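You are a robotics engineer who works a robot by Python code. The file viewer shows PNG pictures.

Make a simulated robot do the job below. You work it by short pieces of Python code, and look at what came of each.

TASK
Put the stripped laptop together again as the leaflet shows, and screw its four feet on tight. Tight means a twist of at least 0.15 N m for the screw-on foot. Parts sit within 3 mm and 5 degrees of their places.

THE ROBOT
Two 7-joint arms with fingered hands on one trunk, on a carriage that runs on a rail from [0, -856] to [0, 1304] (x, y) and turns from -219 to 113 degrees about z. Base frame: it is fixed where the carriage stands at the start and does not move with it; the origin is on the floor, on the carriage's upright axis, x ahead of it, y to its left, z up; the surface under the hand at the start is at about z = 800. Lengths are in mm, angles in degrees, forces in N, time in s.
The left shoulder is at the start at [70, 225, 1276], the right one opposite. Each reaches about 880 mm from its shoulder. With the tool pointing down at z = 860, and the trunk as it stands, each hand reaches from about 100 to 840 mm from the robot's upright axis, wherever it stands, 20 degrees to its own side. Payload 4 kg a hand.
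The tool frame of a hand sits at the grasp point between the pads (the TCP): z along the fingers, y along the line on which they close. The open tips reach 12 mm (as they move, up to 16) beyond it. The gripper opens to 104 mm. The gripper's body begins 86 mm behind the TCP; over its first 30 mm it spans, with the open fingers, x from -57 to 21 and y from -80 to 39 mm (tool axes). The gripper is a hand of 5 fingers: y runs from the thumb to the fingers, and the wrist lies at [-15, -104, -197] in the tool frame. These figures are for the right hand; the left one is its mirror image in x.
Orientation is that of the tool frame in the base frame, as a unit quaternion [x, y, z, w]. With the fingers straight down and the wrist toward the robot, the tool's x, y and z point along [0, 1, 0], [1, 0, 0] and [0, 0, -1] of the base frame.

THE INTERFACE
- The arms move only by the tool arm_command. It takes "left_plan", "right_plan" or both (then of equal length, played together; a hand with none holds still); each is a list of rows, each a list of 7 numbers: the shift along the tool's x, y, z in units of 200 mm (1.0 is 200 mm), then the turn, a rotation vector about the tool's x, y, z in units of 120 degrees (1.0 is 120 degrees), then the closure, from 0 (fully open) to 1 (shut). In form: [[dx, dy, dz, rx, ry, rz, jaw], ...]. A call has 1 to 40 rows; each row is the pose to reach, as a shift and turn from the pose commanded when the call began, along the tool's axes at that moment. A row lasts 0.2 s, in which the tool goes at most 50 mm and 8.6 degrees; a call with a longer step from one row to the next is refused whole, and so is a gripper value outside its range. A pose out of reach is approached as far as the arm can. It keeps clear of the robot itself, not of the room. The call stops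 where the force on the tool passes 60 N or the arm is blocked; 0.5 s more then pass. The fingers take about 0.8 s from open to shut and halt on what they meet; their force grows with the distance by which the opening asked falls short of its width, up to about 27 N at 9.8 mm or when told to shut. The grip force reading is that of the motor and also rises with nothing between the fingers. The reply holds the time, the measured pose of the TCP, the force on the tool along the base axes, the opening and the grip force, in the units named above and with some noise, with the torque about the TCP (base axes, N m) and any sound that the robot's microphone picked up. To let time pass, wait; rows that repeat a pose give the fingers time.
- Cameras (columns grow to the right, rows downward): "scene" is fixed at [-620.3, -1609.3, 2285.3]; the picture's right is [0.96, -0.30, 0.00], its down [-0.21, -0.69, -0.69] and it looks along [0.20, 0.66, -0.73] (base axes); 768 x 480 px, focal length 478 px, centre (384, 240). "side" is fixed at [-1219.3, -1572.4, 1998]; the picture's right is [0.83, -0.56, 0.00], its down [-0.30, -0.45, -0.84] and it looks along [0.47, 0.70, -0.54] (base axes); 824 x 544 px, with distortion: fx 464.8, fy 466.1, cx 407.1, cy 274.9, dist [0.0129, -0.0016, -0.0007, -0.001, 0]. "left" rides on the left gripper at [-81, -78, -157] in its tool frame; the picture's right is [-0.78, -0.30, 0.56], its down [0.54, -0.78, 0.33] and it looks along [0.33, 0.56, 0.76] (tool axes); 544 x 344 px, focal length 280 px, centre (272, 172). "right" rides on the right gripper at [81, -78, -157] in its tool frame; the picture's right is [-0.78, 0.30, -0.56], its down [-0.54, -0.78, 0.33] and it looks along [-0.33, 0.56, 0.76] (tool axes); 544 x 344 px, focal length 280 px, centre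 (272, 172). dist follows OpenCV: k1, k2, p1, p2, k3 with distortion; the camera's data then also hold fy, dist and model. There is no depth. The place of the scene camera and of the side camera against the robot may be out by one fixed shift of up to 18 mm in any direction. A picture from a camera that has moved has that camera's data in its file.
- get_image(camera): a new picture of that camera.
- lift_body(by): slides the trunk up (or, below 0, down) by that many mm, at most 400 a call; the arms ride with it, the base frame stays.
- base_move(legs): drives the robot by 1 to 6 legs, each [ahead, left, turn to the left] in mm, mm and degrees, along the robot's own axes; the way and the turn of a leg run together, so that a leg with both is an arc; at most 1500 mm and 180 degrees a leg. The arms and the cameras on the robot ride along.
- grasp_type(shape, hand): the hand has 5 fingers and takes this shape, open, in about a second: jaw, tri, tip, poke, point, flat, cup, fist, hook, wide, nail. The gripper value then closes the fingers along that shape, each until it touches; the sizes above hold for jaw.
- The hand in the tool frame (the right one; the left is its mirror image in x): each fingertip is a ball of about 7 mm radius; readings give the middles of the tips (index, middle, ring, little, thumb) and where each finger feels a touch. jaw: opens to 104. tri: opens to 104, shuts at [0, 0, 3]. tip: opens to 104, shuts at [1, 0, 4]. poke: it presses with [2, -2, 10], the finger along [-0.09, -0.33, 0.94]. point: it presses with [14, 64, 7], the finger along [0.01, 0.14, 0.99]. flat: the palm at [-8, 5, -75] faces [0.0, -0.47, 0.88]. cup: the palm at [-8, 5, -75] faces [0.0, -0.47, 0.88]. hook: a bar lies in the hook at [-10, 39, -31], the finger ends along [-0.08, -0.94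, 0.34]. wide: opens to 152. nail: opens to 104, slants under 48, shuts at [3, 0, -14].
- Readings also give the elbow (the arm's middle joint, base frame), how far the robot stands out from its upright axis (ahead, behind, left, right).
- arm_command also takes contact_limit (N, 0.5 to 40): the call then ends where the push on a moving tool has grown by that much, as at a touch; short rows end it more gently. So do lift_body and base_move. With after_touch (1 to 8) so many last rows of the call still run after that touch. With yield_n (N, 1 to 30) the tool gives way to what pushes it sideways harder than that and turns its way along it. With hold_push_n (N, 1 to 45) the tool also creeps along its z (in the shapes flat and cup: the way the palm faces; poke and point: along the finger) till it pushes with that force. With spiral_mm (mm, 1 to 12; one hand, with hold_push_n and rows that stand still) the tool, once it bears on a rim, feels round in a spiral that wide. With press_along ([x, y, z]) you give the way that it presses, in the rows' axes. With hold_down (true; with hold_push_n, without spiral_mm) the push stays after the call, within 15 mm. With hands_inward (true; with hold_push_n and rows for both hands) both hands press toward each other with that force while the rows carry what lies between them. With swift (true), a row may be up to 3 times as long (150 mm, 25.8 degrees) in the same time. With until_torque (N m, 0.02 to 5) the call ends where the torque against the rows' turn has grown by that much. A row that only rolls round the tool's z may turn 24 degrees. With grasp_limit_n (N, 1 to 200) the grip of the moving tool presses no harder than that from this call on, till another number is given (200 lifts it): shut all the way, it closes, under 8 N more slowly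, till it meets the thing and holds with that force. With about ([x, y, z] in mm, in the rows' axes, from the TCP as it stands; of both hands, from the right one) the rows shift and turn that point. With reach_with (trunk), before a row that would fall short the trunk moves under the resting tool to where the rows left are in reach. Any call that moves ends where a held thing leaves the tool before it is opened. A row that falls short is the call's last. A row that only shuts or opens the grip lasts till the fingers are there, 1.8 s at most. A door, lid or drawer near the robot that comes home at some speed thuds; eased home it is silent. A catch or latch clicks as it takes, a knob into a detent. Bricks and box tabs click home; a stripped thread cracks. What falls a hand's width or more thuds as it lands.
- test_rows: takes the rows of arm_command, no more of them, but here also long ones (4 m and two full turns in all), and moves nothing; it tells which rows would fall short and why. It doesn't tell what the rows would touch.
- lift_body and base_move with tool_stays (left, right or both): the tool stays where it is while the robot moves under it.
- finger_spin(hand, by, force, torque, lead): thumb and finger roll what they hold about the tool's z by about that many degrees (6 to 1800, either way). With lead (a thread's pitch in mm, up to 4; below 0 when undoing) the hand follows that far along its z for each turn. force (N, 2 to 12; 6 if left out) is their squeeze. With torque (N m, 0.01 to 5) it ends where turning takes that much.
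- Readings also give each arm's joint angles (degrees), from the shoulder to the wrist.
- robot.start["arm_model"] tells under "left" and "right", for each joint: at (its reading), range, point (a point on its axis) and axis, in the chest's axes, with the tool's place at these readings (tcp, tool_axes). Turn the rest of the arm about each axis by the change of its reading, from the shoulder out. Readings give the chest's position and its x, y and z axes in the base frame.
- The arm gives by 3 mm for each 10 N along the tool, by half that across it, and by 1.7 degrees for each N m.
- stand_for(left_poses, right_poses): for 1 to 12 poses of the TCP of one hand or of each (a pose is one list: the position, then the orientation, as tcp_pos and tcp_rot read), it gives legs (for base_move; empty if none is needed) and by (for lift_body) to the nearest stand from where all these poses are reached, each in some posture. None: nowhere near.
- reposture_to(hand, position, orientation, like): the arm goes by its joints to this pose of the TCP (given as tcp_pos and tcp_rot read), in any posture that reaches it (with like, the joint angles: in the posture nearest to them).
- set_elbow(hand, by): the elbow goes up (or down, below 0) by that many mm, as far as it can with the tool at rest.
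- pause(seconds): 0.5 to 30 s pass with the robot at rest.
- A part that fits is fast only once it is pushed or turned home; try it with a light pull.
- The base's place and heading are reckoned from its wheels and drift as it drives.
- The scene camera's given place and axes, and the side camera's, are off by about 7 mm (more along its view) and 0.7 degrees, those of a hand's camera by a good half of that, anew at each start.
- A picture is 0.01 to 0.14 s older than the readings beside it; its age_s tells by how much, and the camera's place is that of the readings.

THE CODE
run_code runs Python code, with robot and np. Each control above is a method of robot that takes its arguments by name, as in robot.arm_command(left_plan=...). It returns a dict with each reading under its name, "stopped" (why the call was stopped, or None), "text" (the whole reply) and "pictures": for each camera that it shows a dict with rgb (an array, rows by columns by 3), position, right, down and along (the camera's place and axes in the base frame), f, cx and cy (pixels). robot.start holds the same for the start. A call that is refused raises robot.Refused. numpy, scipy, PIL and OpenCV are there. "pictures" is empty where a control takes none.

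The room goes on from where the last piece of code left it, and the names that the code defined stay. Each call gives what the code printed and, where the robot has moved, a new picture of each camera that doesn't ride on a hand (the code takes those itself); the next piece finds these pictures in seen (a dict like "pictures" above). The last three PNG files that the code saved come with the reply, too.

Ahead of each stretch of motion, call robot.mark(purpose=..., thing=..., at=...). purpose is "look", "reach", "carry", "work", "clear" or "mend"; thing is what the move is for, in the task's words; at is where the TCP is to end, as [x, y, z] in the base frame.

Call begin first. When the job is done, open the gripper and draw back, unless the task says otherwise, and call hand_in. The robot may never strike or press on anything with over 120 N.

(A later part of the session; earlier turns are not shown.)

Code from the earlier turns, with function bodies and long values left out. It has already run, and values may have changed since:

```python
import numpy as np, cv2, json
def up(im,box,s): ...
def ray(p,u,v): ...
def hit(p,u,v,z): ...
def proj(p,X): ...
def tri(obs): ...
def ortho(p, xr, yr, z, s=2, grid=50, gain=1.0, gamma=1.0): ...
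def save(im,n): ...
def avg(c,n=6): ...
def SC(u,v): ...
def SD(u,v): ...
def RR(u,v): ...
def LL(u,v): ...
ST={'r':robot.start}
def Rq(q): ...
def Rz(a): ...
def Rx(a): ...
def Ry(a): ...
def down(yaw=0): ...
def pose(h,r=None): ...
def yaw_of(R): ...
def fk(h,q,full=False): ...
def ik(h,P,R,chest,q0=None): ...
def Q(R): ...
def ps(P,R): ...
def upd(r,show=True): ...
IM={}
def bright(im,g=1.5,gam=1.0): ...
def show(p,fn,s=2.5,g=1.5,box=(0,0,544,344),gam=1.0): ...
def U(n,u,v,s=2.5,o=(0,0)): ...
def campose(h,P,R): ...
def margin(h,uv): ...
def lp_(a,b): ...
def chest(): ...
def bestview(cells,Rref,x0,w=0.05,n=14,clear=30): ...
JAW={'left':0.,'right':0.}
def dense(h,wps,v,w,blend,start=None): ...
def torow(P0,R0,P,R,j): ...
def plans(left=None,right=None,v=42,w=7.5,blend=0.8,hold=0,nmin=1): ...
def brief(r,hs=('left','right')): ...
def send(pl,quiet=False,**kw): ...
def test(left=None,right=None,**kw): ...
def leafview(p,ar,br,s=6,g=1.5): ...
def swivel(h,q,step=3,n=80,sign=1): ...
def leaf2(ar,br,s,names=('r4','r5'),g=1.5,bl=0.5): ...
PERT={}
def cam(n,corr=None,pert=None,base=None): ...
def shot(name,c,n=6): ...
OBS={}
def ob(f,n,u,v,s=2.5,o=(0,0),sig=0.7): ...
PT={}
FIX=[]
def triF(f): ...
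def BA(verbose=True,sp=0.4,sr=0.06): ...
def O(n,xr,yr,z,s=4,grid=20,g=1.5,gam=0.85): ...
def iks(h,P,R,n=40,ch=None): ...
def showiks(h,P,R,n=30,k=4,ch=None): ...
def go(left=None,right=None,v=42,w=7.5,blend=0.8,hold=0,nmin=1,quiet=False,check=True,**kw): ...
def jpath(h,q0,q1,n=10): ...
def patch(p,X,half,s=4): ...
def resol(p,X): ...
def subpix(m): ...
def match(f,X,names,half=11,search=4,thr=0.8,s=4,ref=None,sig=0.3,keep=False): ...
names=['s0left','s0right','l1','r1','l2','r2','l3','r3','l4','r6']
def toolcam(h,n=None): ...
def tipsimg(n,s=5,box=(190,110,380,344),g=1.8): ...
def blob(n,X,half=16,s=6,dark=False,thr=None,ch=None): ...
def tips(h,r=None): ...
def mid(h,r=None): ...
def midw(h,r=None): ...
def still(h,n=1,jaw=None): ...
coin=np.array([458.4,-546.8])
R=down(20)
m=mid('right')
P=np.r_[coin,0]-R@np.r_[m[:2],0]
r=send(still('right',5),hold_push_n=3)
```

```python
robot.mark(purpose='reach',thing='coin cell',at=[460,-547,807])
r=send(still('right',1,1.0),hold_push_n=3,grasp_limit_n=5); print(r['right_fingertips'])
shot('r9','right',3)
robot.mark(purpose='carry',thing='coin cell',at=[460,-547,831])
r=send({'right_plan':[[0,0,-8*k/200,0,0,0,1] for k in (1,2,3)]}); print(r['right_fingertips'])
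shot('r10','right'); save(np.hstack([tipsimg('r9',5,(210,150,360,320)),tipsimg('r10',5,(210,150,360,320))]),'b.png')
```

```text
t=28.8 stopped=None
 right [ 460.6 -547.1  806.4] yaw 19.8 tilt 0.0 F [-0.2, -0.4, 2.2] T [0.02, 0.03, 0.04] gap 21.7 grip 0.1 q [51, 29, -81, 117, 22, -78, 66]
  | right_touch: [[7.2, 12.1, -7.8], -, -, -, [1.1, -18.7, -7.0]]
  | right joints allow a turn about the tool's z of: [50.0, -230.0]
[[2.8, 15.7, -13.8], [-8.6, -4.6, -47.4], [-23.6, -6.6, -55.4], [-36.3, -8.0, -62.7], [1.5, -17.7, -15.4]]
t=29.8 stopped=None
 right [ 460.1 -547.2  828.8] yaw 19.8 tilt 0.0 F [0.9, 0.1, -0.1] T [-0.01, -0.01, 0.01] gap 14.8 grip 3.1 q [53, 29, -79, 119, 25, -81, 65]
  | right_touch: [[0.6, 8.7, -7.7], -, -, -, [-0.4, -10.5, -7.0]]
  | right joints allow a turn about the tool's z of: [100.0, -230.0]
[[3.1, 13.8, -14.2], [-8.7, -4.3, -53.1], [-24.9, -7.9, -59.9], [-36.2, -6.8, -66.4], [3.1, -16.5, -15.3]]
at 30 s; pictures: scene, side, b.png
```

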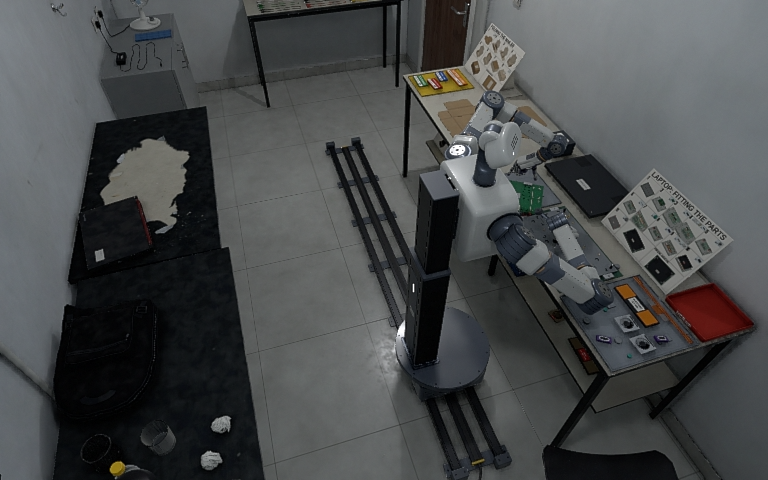

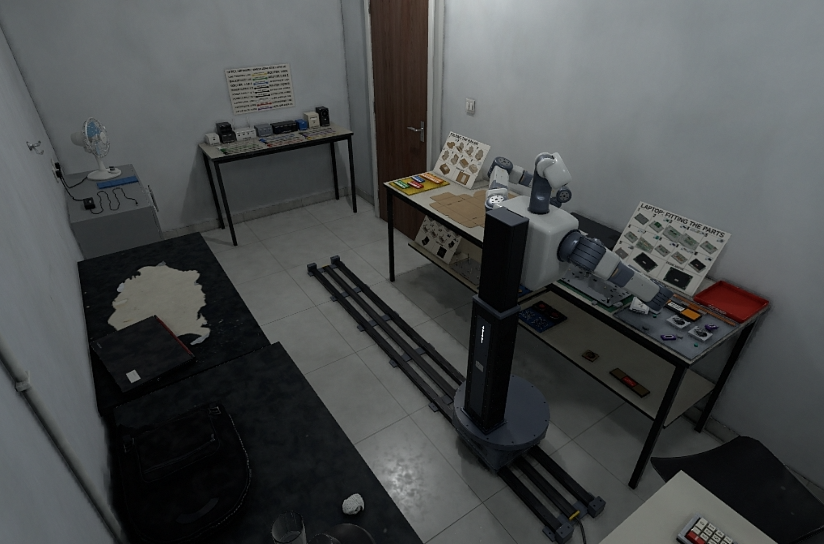

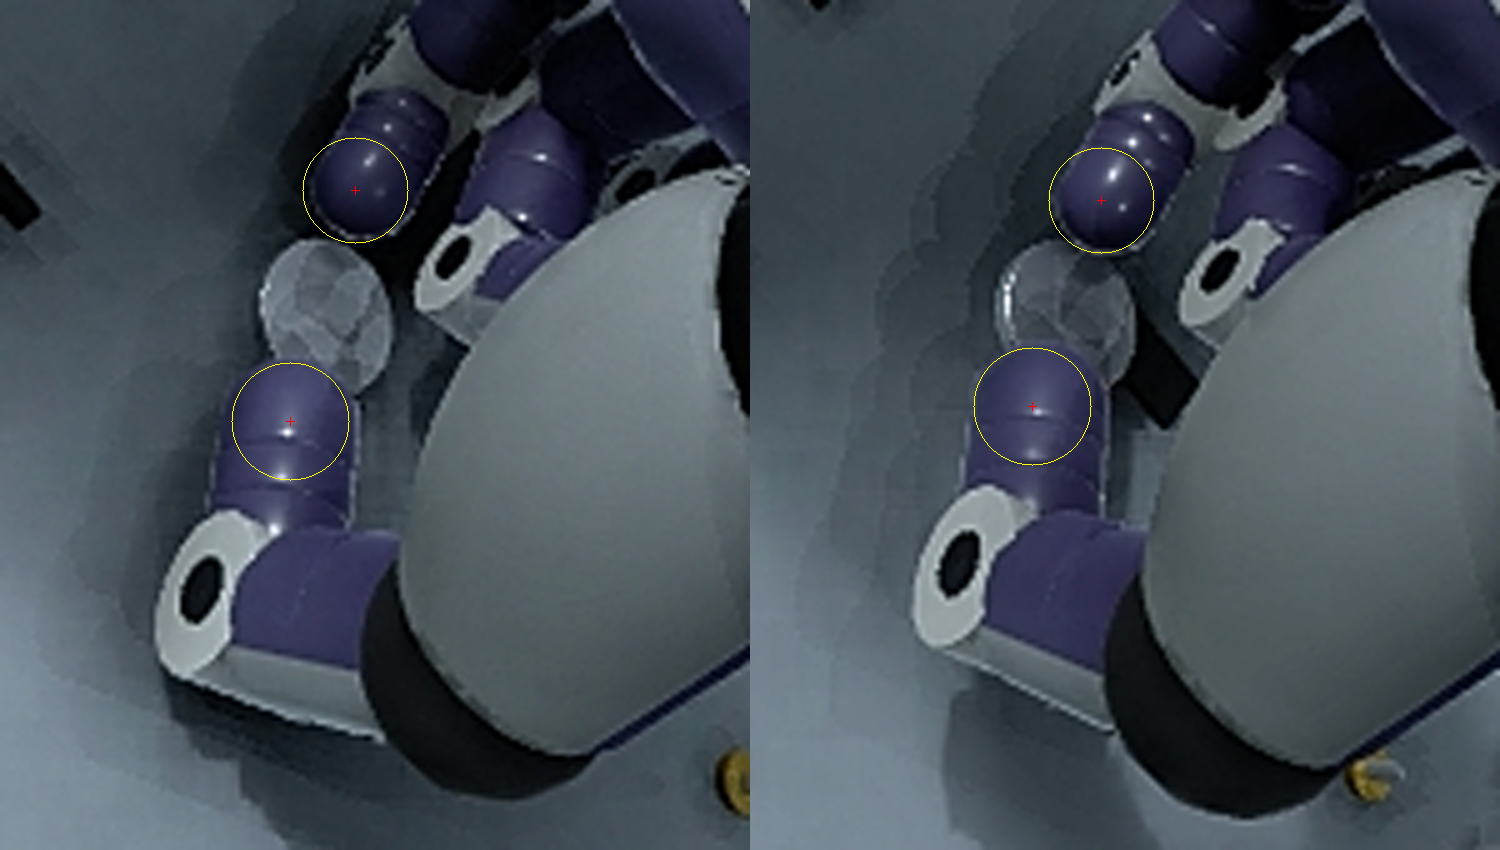

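```python
names+=['r7','r8']
def rematch(fs,half=10,search=3,nm=None):
    for f in fs:
        if f in PT: match(f,PT[f],nm or names,half=half,search=search)
FIX[:]=[(f,2,813.9,0.5) for f in ['tDRV','tFANL','tSPL','tFANR','tSPR']]
for f in ['coin']: OBS.pop(f)
PT['tBAT']=np.array([402.,-596,815])
rematch(['A','B','k1','k2','k4','k5','k11','tDRV','tSPL','tFANL'],half=11)
for f,X in {'k12':(370,-479,817),'k13':(374,-504,817),'k14':(438,-381,817),'k15':(488,-410,817),'k16':(467,-410,817)}.items(): print(f,match(f,X,names,half=9))
BA(False)
for f in ['A','B','C','D','tDRV','tFANL','tFANR','tSPL','tSPR','k1','k2','k4','k12','k13','bh1','bh2','bh3','bs1','bs2','cpu1','cpu2','cpu3','cpu4','bb1','bb3']: print(f,PT.get(f))
print({n:np.round(v,2).tolist() for n,v in PERT.items()})
def montage(items,half=10,s=12,g=1.6,cols=6):
    ims=[]
    for n,X in items:
        X=np.array(X,float); a=bright(np.clip(patch(cam(n),X,half,s)[0],0,255),g,0.8).copy(); c=a.shape[0]//2
        for k in range(-int(half),int(half)+1,2):
            cv2.line(a,(c+k*s,0),(c+k*s,5 if k else 14),(255,255,0),1); cv2.line(a,(0,c+k*s),(5 if k else 14,c+k*s),(255,255,0),1)
        cv2.drawMarker(a,(c,c),(255,0,0),0,9,1); cv2.putText(a,n+' %.1f %.1f %.1f'%tuple(X),(8,a.shape[0]-6),0,0.42,(255,255,0),1); ims.append(a)
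    while len(ims)%cols: ims.append(np.zeros_like(ims[0]))
    return np.vstack([np.hstack(ims[i:i+cols]) for i in range(0,len(ims),cols)])
PIN={'NL':(455,-441.5),'FL':(599.5,-441.5),'SL':(562,-495),'SR':(562,-581),'FR':(599,-635),'NR':(462,-634.5)}
save(montage([(n,PIN[k]+(817,)) for n in ['r6','l3','r7','l1'] for k in PIN],g=1.9),'a.png')
```

```text
k12 ['r8', 's0right', 'r7']
k13 ['r8', 's0right', 'r7']
k14 ['r7', 'l3']
k15 ['r8', 's0right', 'l3', 'r6', 'r7']
k16 ['r8', 's0right', 'l3', 'r6', 'r7']
cost 44.9 n 230 
L [-3.62  1.35  1.05 -0.09  0.21  0.03] +- [0.8  0.81 0.66 0.12 0.14 0.09] 
R [ 2.55  5.69  5.36 -0.3   0.02 -0.67] +- [0.64 0.71 0.61 0.11 0.1  0.06] 
base {0: array([-0.22, -0.25,  0.09])}
A [ 523.63 -485.46  814.98]
B [ 479.01 -485.38  815.05]
C [ 523.25 -566.26  815.29]
D [ 478.83 -566.12  815.07]
tDRV [ 403.89 -429.86  814.03]
tFANL [ 543.25 -391.45  813.9 ]
tFANR [ 543.56 -684.44  813.78]
tSPL [ 476.42 -388.02  813.94]
tSPR [ 475.97 -687.93  813.95]
k1 [ 437.86 -476.75  816.28]
k2 [ 432.13 -499.92  816.7 ]
k4 [ 513.63 -420.73  815.34]
k12 [ 371.04 -478.16  816.11]
k13 [ 375.09 -502.91  815.46]
bh1 [ 586.73 -183.2   814.14]
bh2 [ 473.3  -103.59  812.67]
bh3 [ 484.79 -346.31  815.74]
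bs1 [ 474.86 -168.21  813.13]
bs2 [ 425.86 -239.73  813.6 ]
cpu1 [ 471.01 -198.88  816.19]
cpu2 [ 431.4  -213.58  815.7 ]
cpu3 [ 454.31 -228.55  816.1 ]
cpu4 [ 449.86 -182.74  814.86]
bb1 [ 510.03 -238.68  817.14]
bb3 [ 549.04 -178.67  816.85]
{'l1': [-0.19, 0.04, -0.18, -0.03, -0.02, -0.01], 'l2': [0.16, -0.04, 0.04, -0.01, 0.03, -0.05], 'l3': [-0.06, 0.23, 0.32, -0.0, -0.01, 0.02], 'l4': [0.37, -0.14, -0.01, 0.02, 0.05, 0.02], 'r1': [0.01, -0.34, 0.01, 0.05, 0.01, 0.03], 'r2': [-0.06, 0.17, 0.16, -0.03, -0.01, -0.02], 'r3': [-0.24, 0.1, -0.29, -0.01, -0.05, -0.02], 's0left': [-0.22, 0.04, 0.04, 0.0, -0.03, 0.02], 's0right': [0.35, 0.03, -0.26, 0.02, 0.05, -0.01], 'r6': [0.32, 0.34, -0.28, -0.02, 0.0, 0.01], 'l5': [-0.13, -0.11, -0.18, 0.01, -0.01, 0.01], 'r7': [0.02, 0.31, 0.24, -0.05, 0.02, 0.03], 'r8': [-0.36, -0.51, 0.52, 0.03, -0.02, -0.04]}
at 30 s; pictures: a.png
```

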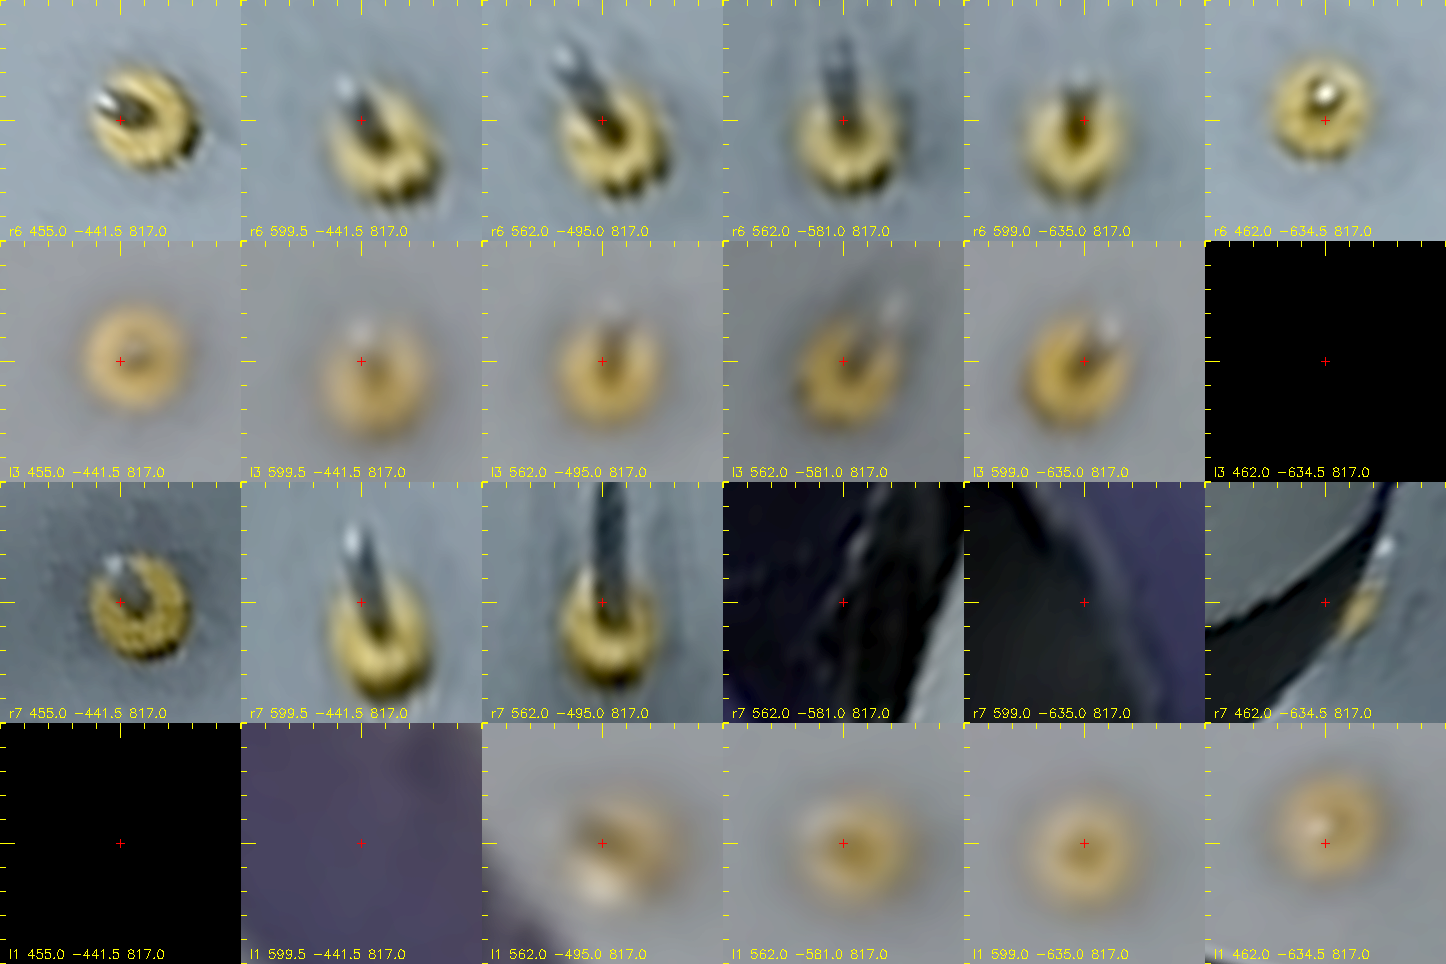

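```python
PIN={'NL':(455.2,-442.8),'FL':(598.8,-442.7),'SL':(561.3,-495.7),'SR':(561.3,-581.5),'FR':(598.6,-634.8),'NR':(463.1,-634.7)}
def hole(n,X,half=5,s=8):
    X=np.array(X,float)
    for it in range(2):
        a,ok=patch(cam(n),X,half,s); g=cv2.GaussianBlur(a[...,1],(0,0),s*0.4); c=g.shape[0]//2
        w=g[c-3*s:c+3*s+1,c-3*s:c+3*s+1]; r0,c0=np.unravel_index(w.argmin(),w.shape); r0+=c-3*s; c0+=c-3*s
        bg=np.median(g); m=(g<(bg+g[r0,c0])/2).astype(np.uint8); k,lab=cv2.connectedComponents(m); W=(lab==lab[r0,c0])*(bg-g)
        rr,cc=np.indices(g.shape); X=np.array([X[0]-((W*rr).sum()/W.sum()-c)/s,X[1]-((W*cc).sum()/W.sum()-c)/s,X[2]])
    return X,2*np.sqrt((W>0).sum()/np.pi)/s,ok
H0={'NR':(586.7,-183,814),'FR':(473.5,-107.5,812.7),'SR':(475,-172,813.1),'SL':(426.5,-243,813.6),'NL':(484.8,-346.3,815.7),'FL':(366,-266,814)}
HB={}
for k,X in H0.items():
    o=[]
    for n in ['l4','l5','s0right','s0left','l3']:
        if patch(cam(n),np.array(X,float),4)[1]<1: continue
        Y,d,ok=hole(n,X); o.append((cam(n),*proj(cam(n),Y))); print(k,n,Y,round(d,1))
    if len(o)>1: HB[k],e=tri(o); print('  ->',HB[k],e)
    else: HB[k]=Y
def fit2(A,B):
    A=np.array(A)[:,:2]; B=np.array(B)[:,:2]; a=A-A.mean(0); b=B-B.mean(0)
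    th=np.arctan2((a[:,0]*b[:,1]-a[:,1]*b[:,0]).sum(),(a*b).sum()); R=Rz(np.degrees(th))[:2,:2]; t=B.mean(0)-R@A.mean(0)
    return np.degrees(th),t,B-(A@R.T+t)
ks=list(PIN); th,t,e=fit2([PIN[k] for k in ks],[HB[k] for k in ks]); print(th,t,e)
```

```text
NR l4 [ 586.04 -182.78  814.  ] 3.5
NR l5 [ 585.76 -182.98  814.  ] 3.3
NR s0right [ 586.18 -182.89  814.  ] 3.8
NR s0left [ 585.54 -182.84  814.  ] 3.3
  -> [ 585.67 -182.91  814.43] [[0.1, -0.1], [-0.0, -0.2], [-0.2, -0.0], [-0.0, -0.2]]
FR l4 [ 473.81 -107.37  812.7 ] 3.1
FR l5 [ 473.71 -107.37  812.7 ] 3.1
FR s0left [ 473.62 -107.83  812.7 ] 2.9
  -> [ 473.71 -107.57  812.93] [[0.1, -0.1], [-0.1, 0.1], [-0.2, 0.0]]
SR l4 [ 474.73 -171.83  813.1 ] 2.9
SR l5 [ 474.79 -172.04  813.1 ] 3.0
SR s0right [ 474.88 -171.96  813.1 ] 3.7
SR s0left [ 474.71 -172.01  813.1 ] 3.2
SR l3 [ 474.74 -171.65  813.1 ] 3.5
  -> [ 474.74 -171.95  813.26] [[0.1, -0.1], [-0.0, -0.1], [-0.1, -0.0], [-0.1, -0.0], [0.1, -0.1]]
SL l4 [ 426.66 -243.55  813.6 ] 3.4
SL l5 [ 426.81 -243.26  813.6 ] 3.1
SL s0right [ 426.7  -243.18  813.6 ] 3.8
  -> [ 426.7  -243.33  813.65] [[-0.3, 0.1], [-0.1, -0.0], [0.1, 0.0]]
NL s0right [ 484.72 -346.11  815.7 ] 3.4
NL l3 [ 484.76 -346.15  815.7 ] 3.0
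  -> [ 484.78 -346.11  815.59] [[0.0, 0.0], [-0.0, -0.0]]
FL s0right [ 366.1  -266.86  814.  ] 3.4
146.0291545335071 [ 615.21 -968.12] [[-0.34  0.44]
 [ 0.13 -0.48]
 [ 0.01  0.06]
 [ 0.11  0.28]
 [ 0.22 -0.38]
 [-0.13  0.08]]
at 30 s; pictures: none, as the robot has not moved
```

```python
BTH,BT=th,t
A_=np.array([np.r_[HB[k][:2],1] for k in HB]); BPL=np.linalg.lstsq(A_,np.array([HB[k][2] for k in HB]),rcond=None)[0]; print('plane',BPL)
def bnow(X,dz=0):
    X=np.asarray(X,float); Y=X[...,:2]@Rz(BTH)[:2,:2].T+BT; return np.concatenate([Y,(Y@BPL[:2]+BPL[2]+dz)[...,None]],-1)
def gridon(im,xr,yr,s,grid):
    x0,x1=xr; y0,y1=yr; im=np.ascontiguousarray(im)
    for x in np.arange(np.ceil(x0/grid)*grid,x1+.1,grid):
        r=int(round((x1-x)*s)); cv2.putText(im,str(int(x)),(2,r+4),0,0.4,(255,255,0),1)
        for y in np.arange(np.ceil(y0/grid)*grid,y1+.1,grid): cv2.drawMarker(im,(int(round((y1-y)*s)),r),(255,255,0),0,5,1)
    for y in np.arange(np.ceil(y0/grid)*grid,y1+.1,grid): cv2.putText(im,str(int(y)),(int(round((y1-y)*s))-16,12),0,0.4,(255,255,0),1)
    return im
def bmap(n,dz=0,s=6.5,xr=(440,615),yr=(-650,-428),g=1.5):
    xs=xr[1]-np.arange(int((xr[1]-xr[0])*s))/s; ys=yr[1]-np.arange(int((yr[1]-yr[0])*s))/s
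    G=np.stack(np.meshgrid(xs,ys,indexing='ij'),-1); uv=proj(cam(n),bnow(G,dz)).astype(np.float32)
    return gridon(bright(cv2.remap(IM[n]['rgb'],uv[...,0],uv[...,1],cv2.INTER_CUBIC),g,0.85),xr,yr,s,10)
save(bmap('l5',2.5),'a.png'); save(bmap('s0right',2.5,g=1.8),'b.png')
pts=np.array([PIN[k]+(835,) for k in ['NR','FR','SR','NL']]+[(513,-654,816),(575,-654,816),(432,-500,816),(402,-596,814)])
for P_,yw in [((600,-730,900),90),((560,-720,900),70),((560,-730,900),90),((540,-720,900),45),((580,-720,880),80)]:
    c=campose('right',np.array(P_,float),down(yw)); print(P_,yw,np.round(margin('right',proj(c,pts))),np.round([resol(c,X) for X in pts],2))
```

```text
plane [  0.01  -0.01 808.27]
(600, -730, 900) 90 [ 67.  15.  45. -23. 102.  50.  -5.  17.] [0.88 0.72 0.63 0.44 0.88 0.8  0.54 0.78]
(560, -720, 900) 70 [113.  14.  50. -35.  98.  47.   4.  49.] [1.07 0.72 0.68 0.57 0.98 0.81 0.7  1.01]
(560, -730, 900) 90 [94.  9. 12.  2. 63. 35. 20. 44.] [0.84 0.66 0.59 0.43 0.84 0.74 0.52 0.75]
(540, -720, 900) 45 [ 98.  24.  89. -54. 113.  52.  12. -20.] [1.27 0.73 0.77 0.83 1.05 0.82 0.99 1.35]
(580, -720, 880) 80 [ 80.   6.  46. -44.  92.  42. -16.  24.] [1.04 0.75 0.68 0.51 0.99 0.85 0.63 0.94]
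at 30 s; pictures: a.png, b.png
```

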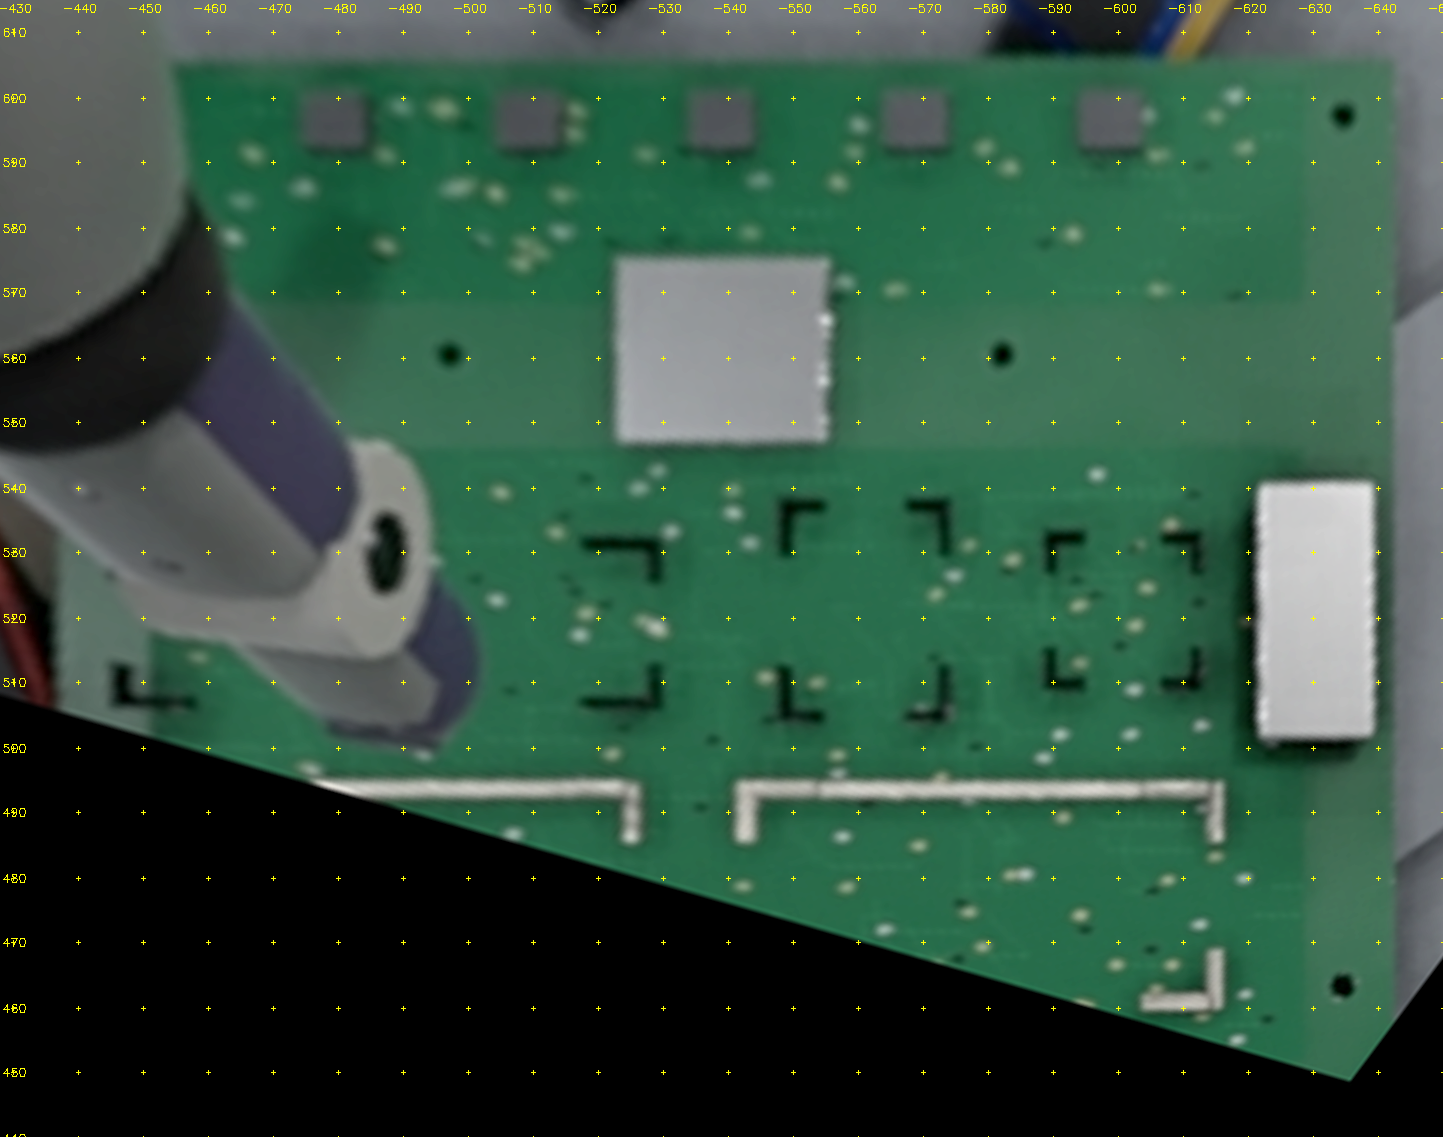

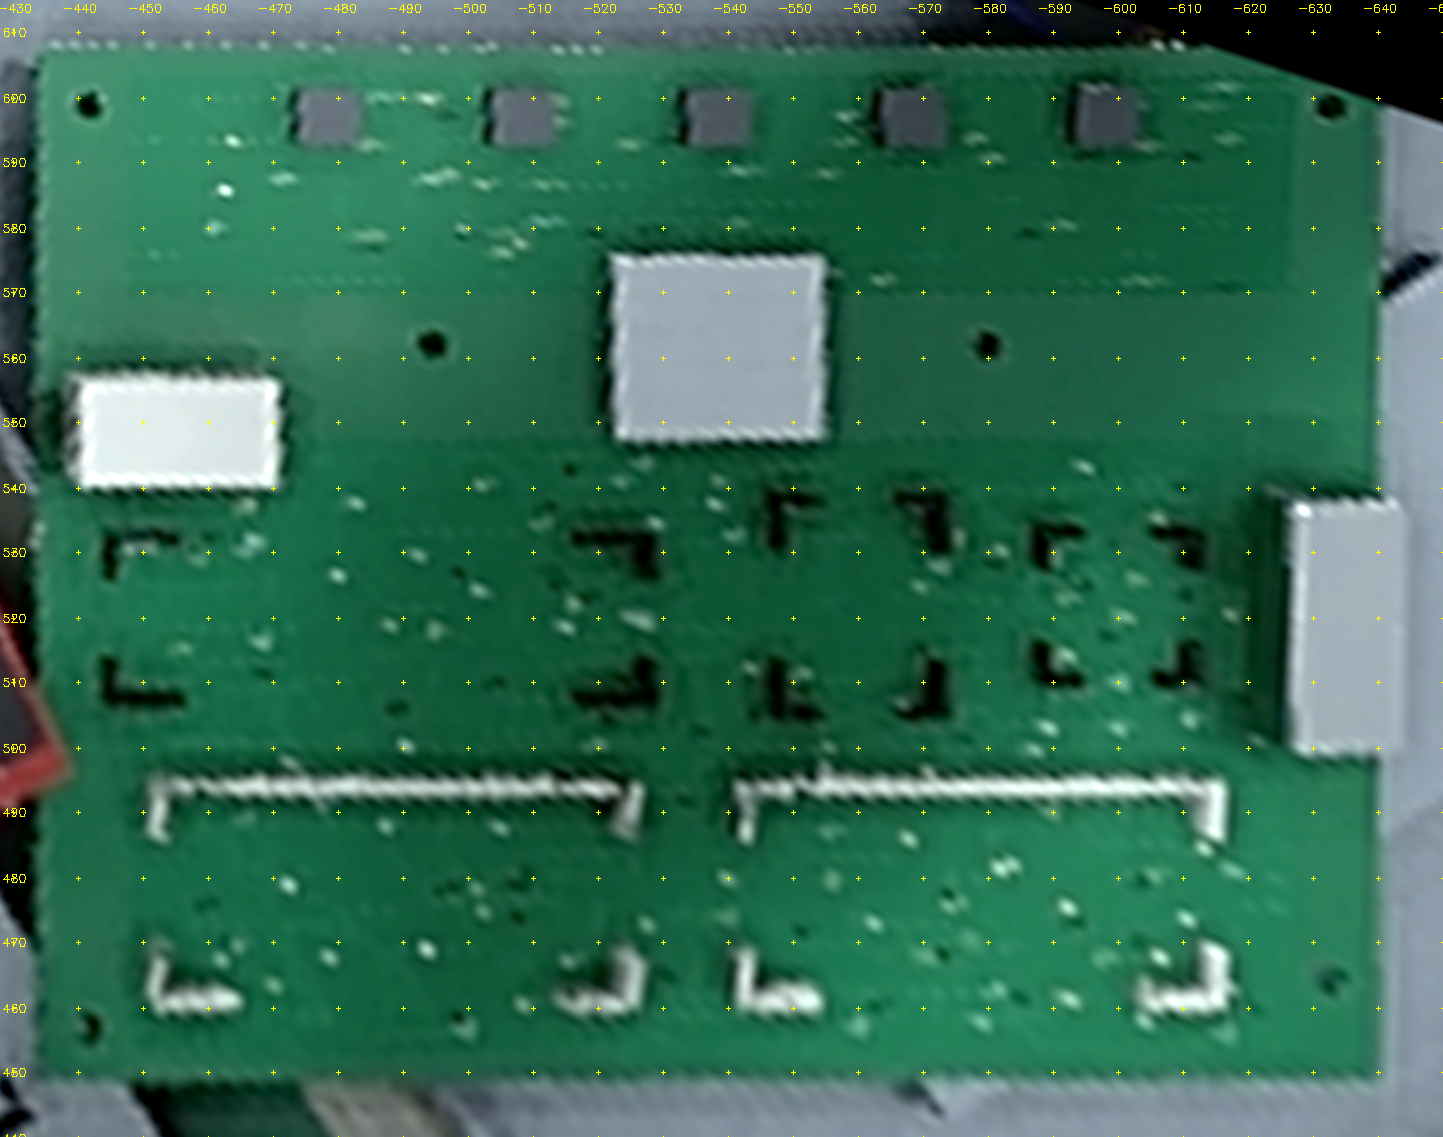

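```python
def leafc(n,ar,br,s,g=1.7,bl=0.0):
    p=dict(cam(n))
    if bl: p['rgb']=cv2.GaussianBlur(p['rgb'],(0,0),bl)
    return leafview(p,ar,br,s,g)
save(np.hstack([leafc(n,(0.66,0.74),(0.82,0.91),22) for n in ['r4','r5']]),'a.png')
save(np.vstack([np.hstack([leafc(n,(0.2,0.42),(0.33,0.52),8.5) for n in nn]) for nn in (['r6','r7'],['r8','r10'])]),'b.png')
save(montage([(n,(602,-389,817)) for n in ['r6','r7','l3','s0right']],half=24,s=8,cols=4),'c.png')
```

```text
at 30 s; pictures: a.png, b.png, c.png
```

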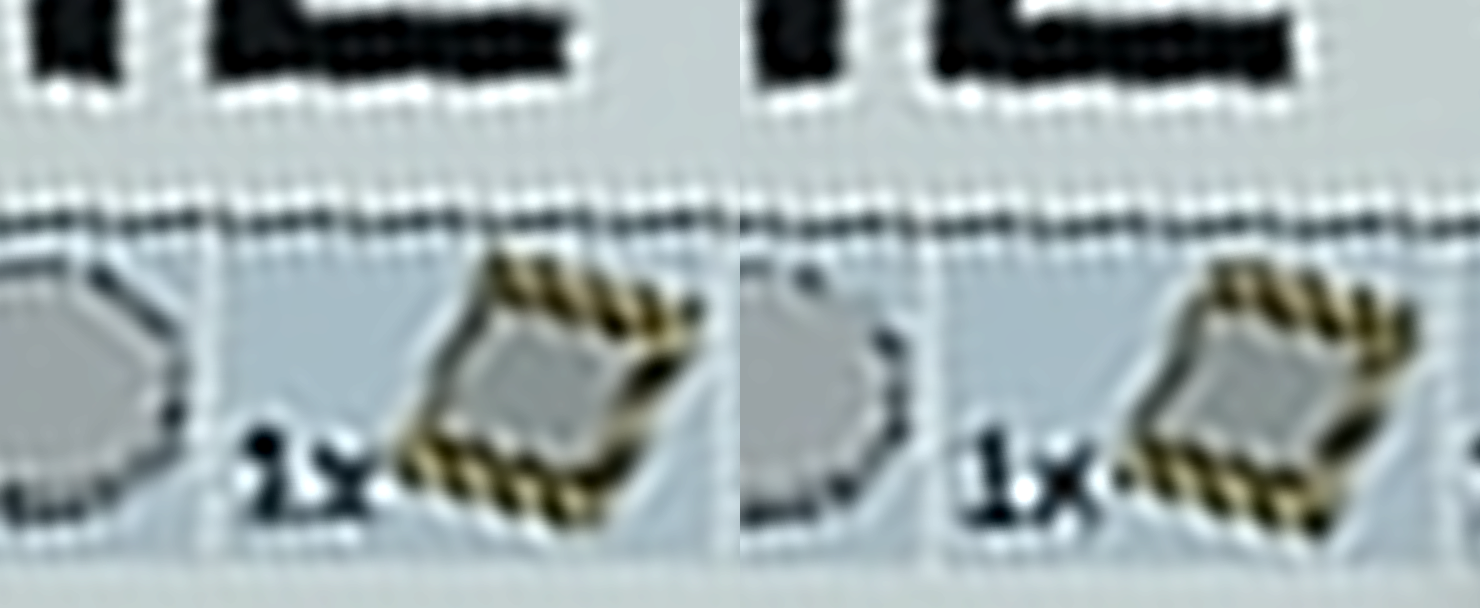

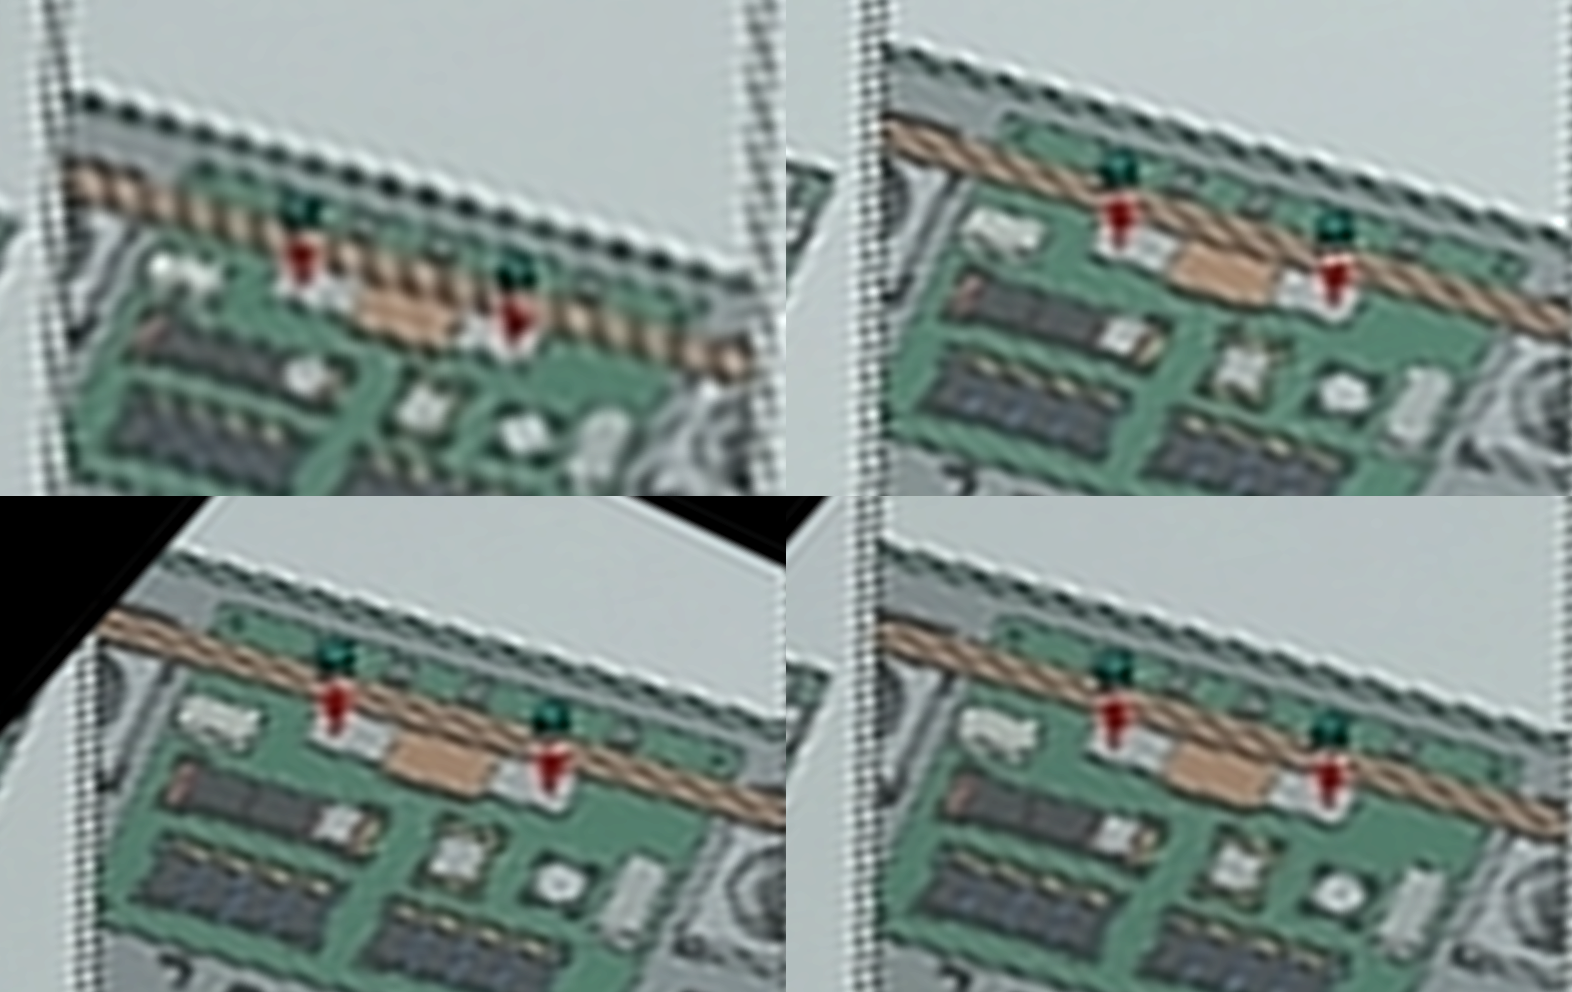

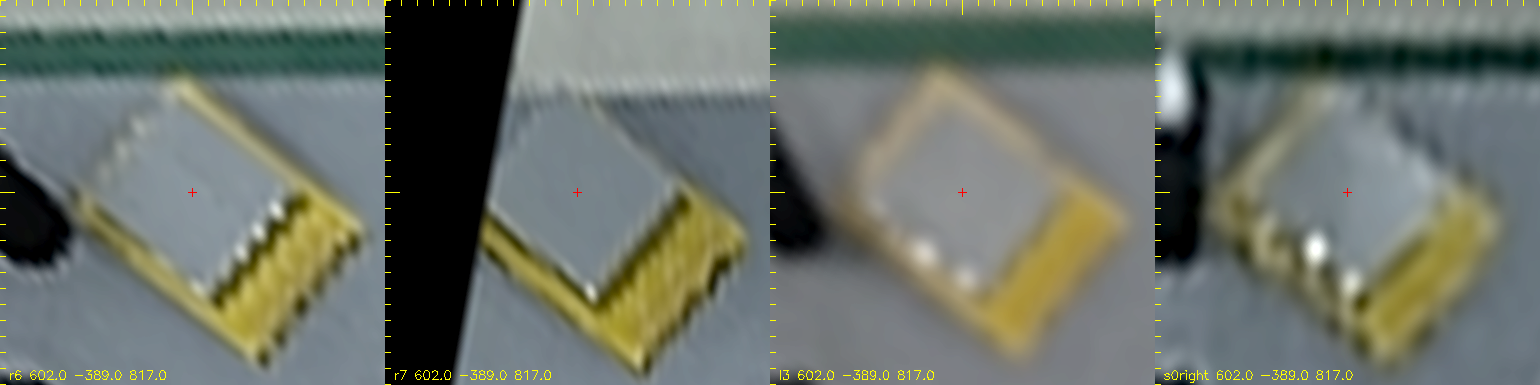

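```python
cpu=bnow(np.array([561.3,-538.8])); print(cpu)
R=down(146.0); P=cpu-R@np.array([-1.3,0,0]); P[2]=812
robot.mark(purpose='reach',thing='main board',at=[P[0],P[1],806])
r=go([([P[0],P[1],850],R,0.62),(P,R,0.62,20)],[([470,-560,870],down(25)),([560,-725,900],down(80))],hold=1)
print(r['left_fingertips'],midw('left'),r['right_fingertips'])
shot('l6','left'); shot('r11','right'); save(tipsimg('l6',5,(160,110,420,344)),'a.png'); show(IM['r11'],'b.png')
```

```text
[ 450.78 -207.64  813.72]
t=32.5 stopped=None
 left [ 449.5 -209.4  810.9] yaw 146.1 tilt 0.1 F [-0.7, -0.7, -0.5] T [0.03, 0.0, 0.01] gap 40.3 grip 0.0 q [91, 44, -121, 92, -82, 96, 12]
 right [ 559.2 -725.3  900. ] yaw 80.0 tilt 0.3 F [0.2, -0.1, -0.4] T [-0.03, 0.01, -0.02] gap 14.2 grip 3.0 q [67, 50, -69, 90, 102, -66, -48]
  | right_touch: [[-0.3, 8.9, -7.0], -, -, -, [0.1, -12.0, -7.0]]
  | left joints allow a turn about the tool's z of: [170.0, -160.0]
  | right joints allow a turn about the tool's z of: [190.0, -130.0]
[[-2.6, 27.3, -13.9], [8.9, -3.9, -47.0], [25.1, -6.6, -54.7], [35.8, -7.9, -62.1], [-1.2, -27.4, -14.9]] [ 450.63 -207.84  825.3 ] [[3.1, 13.8, -14.2], [-8.8, -2.5, -54.5], [-25.0, -5.8, -60.6], [-36.3, -7.3, -66.5], [2.0, -15.9, -14.9]]
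at 33 s; pictures: scene, side, a.png, b.png
```

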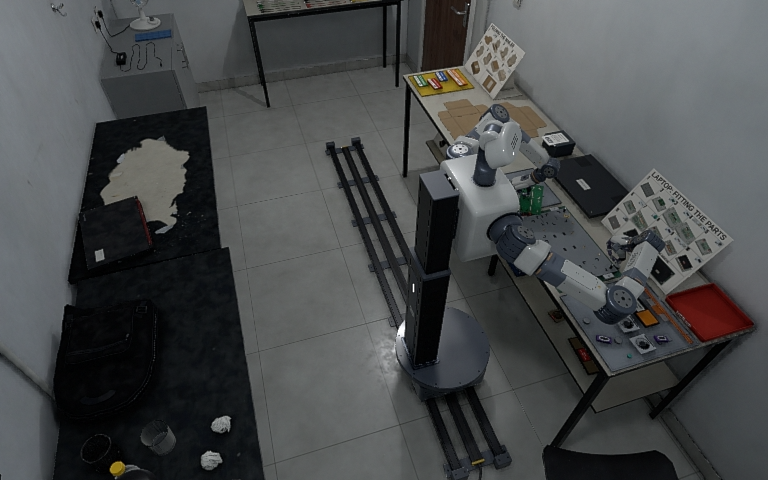

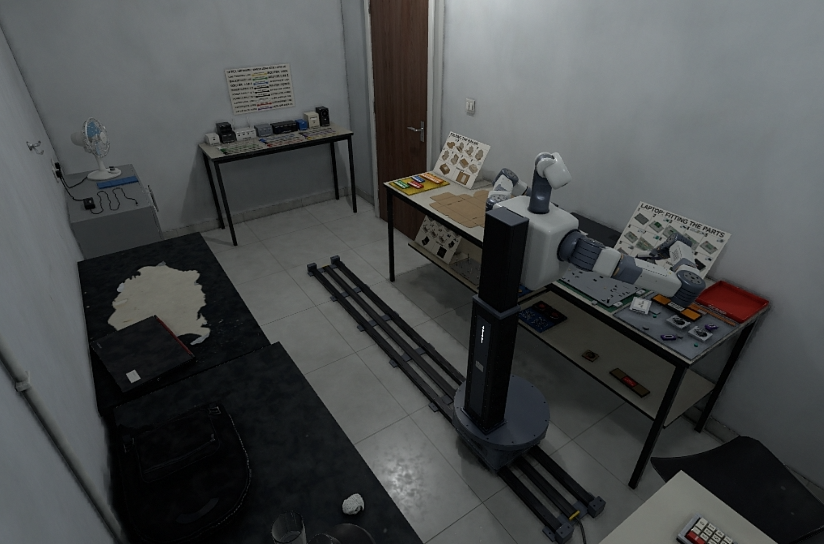

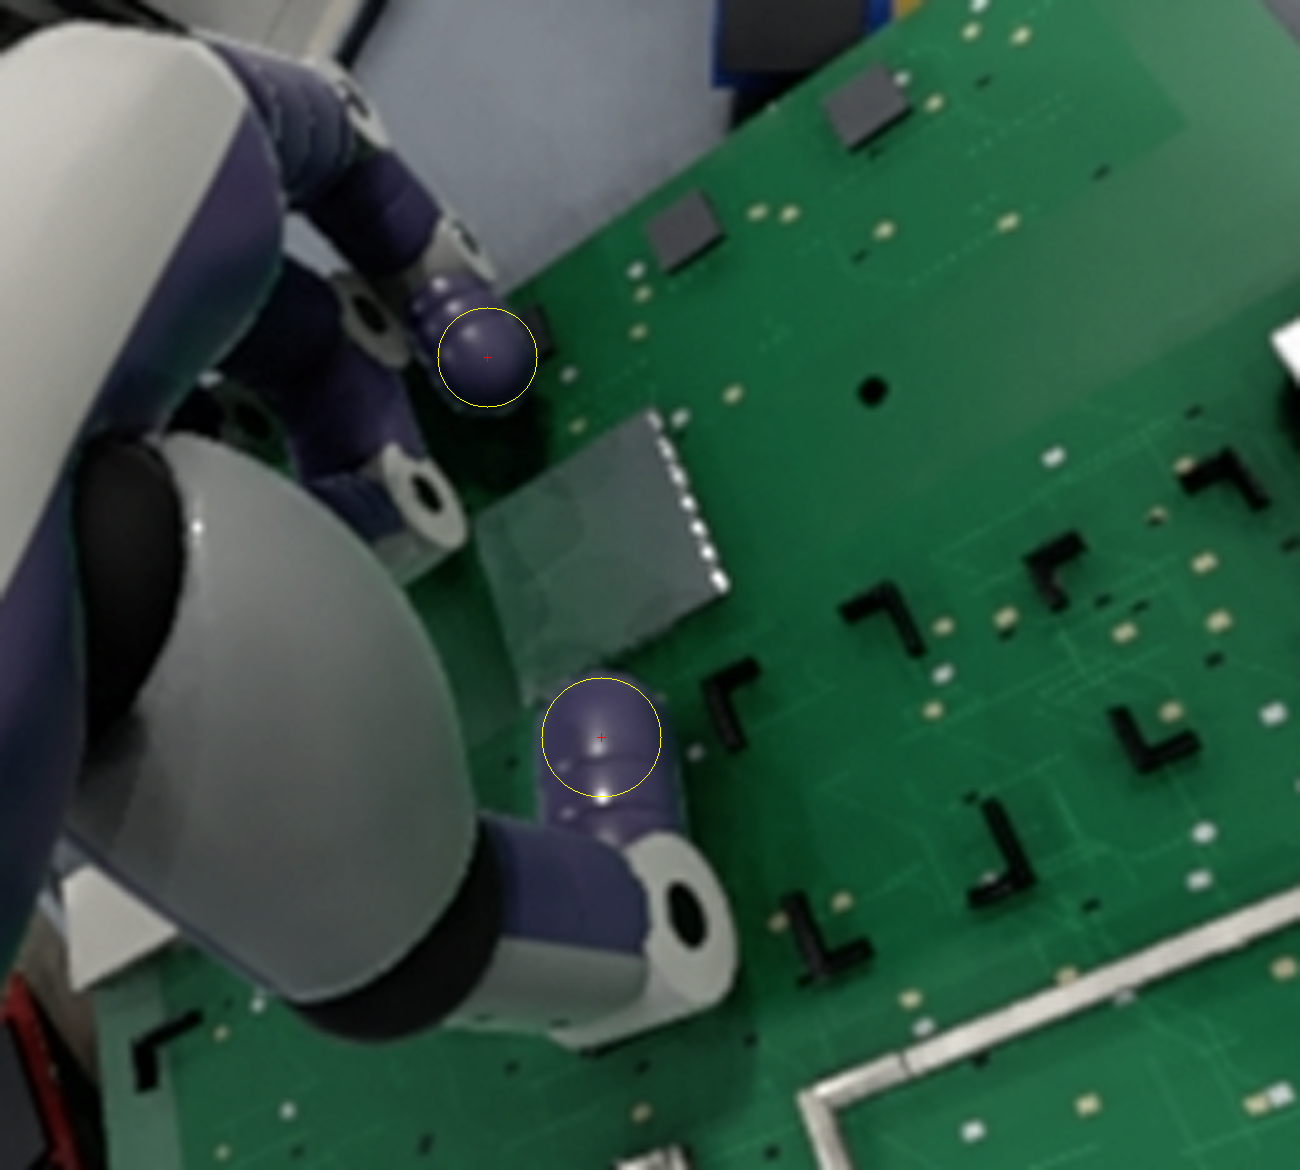

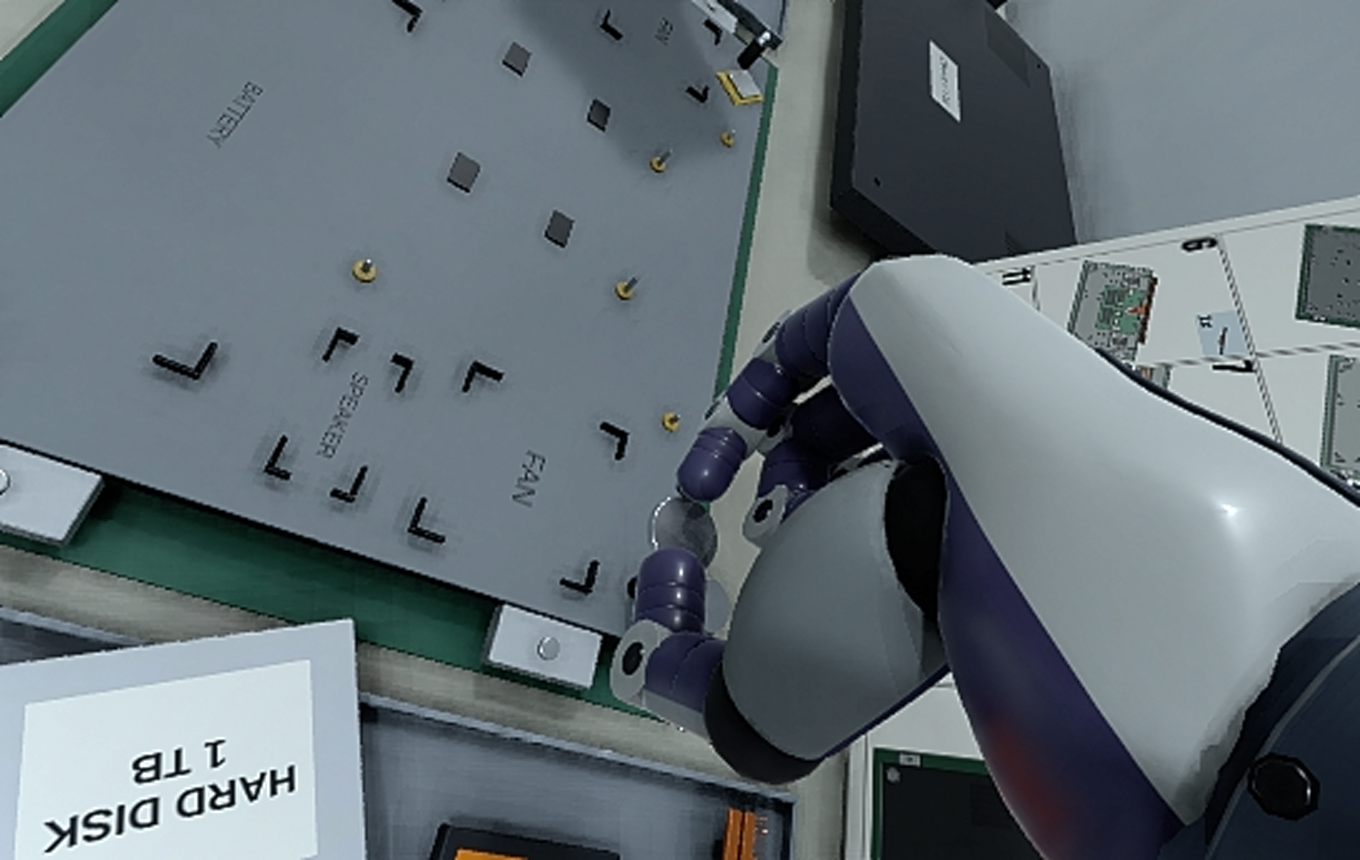

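```python
def press(h,dz,n,jaw=None,F=3,**kw):
    j=JAW[h] if jaw is None else jaw
    return send({h+'_plan':[[0,0,dz/200,0,0,0,j]]*n},hold_push_n=F,**kw)
r=press('left',2.5,5,0.655,F=2.5); print(r['left_fingertips'])
shot('l7','left',3); save(tipsimg('l7',5,(160,110,420,344)),'a.png')
```

```text
t=33.7 stopped=None
 left [ 449.4 -209.8  806.9] yaw 146.1 tilt 0.1 F [-0.5, -0.7, 3.3] T [0.0, 0.04, -0.01] gap 36.1 grip 0.1 q [90, 43, -121, 91, -82, 95, 12]
  | left_mean force: [0.21, 0.04, 0.47]
  | left_touch: [[-2.1, 29.4, -7.8], -, -, -, [-0.8, -25.4, -6.6]]
  | right_mean force: [0.06, 0.04, 0.14]
  | right_touch: [[0.0, 8.4, -6.4], -, -, -, [-0.1, -11.3, -7.1]]
  | left joints allow a turn about the tool's z of: [170.0, -160.0]
[[-1.6, 24.8, -13.8], [8.9, -3.9, -47.0], [25.5, -7.6, -56.2], [36.9, -8.0, -62.1], [-1.1, -26.2, -14.7]]
at 34 s; pictures: scene, side, a.png
```

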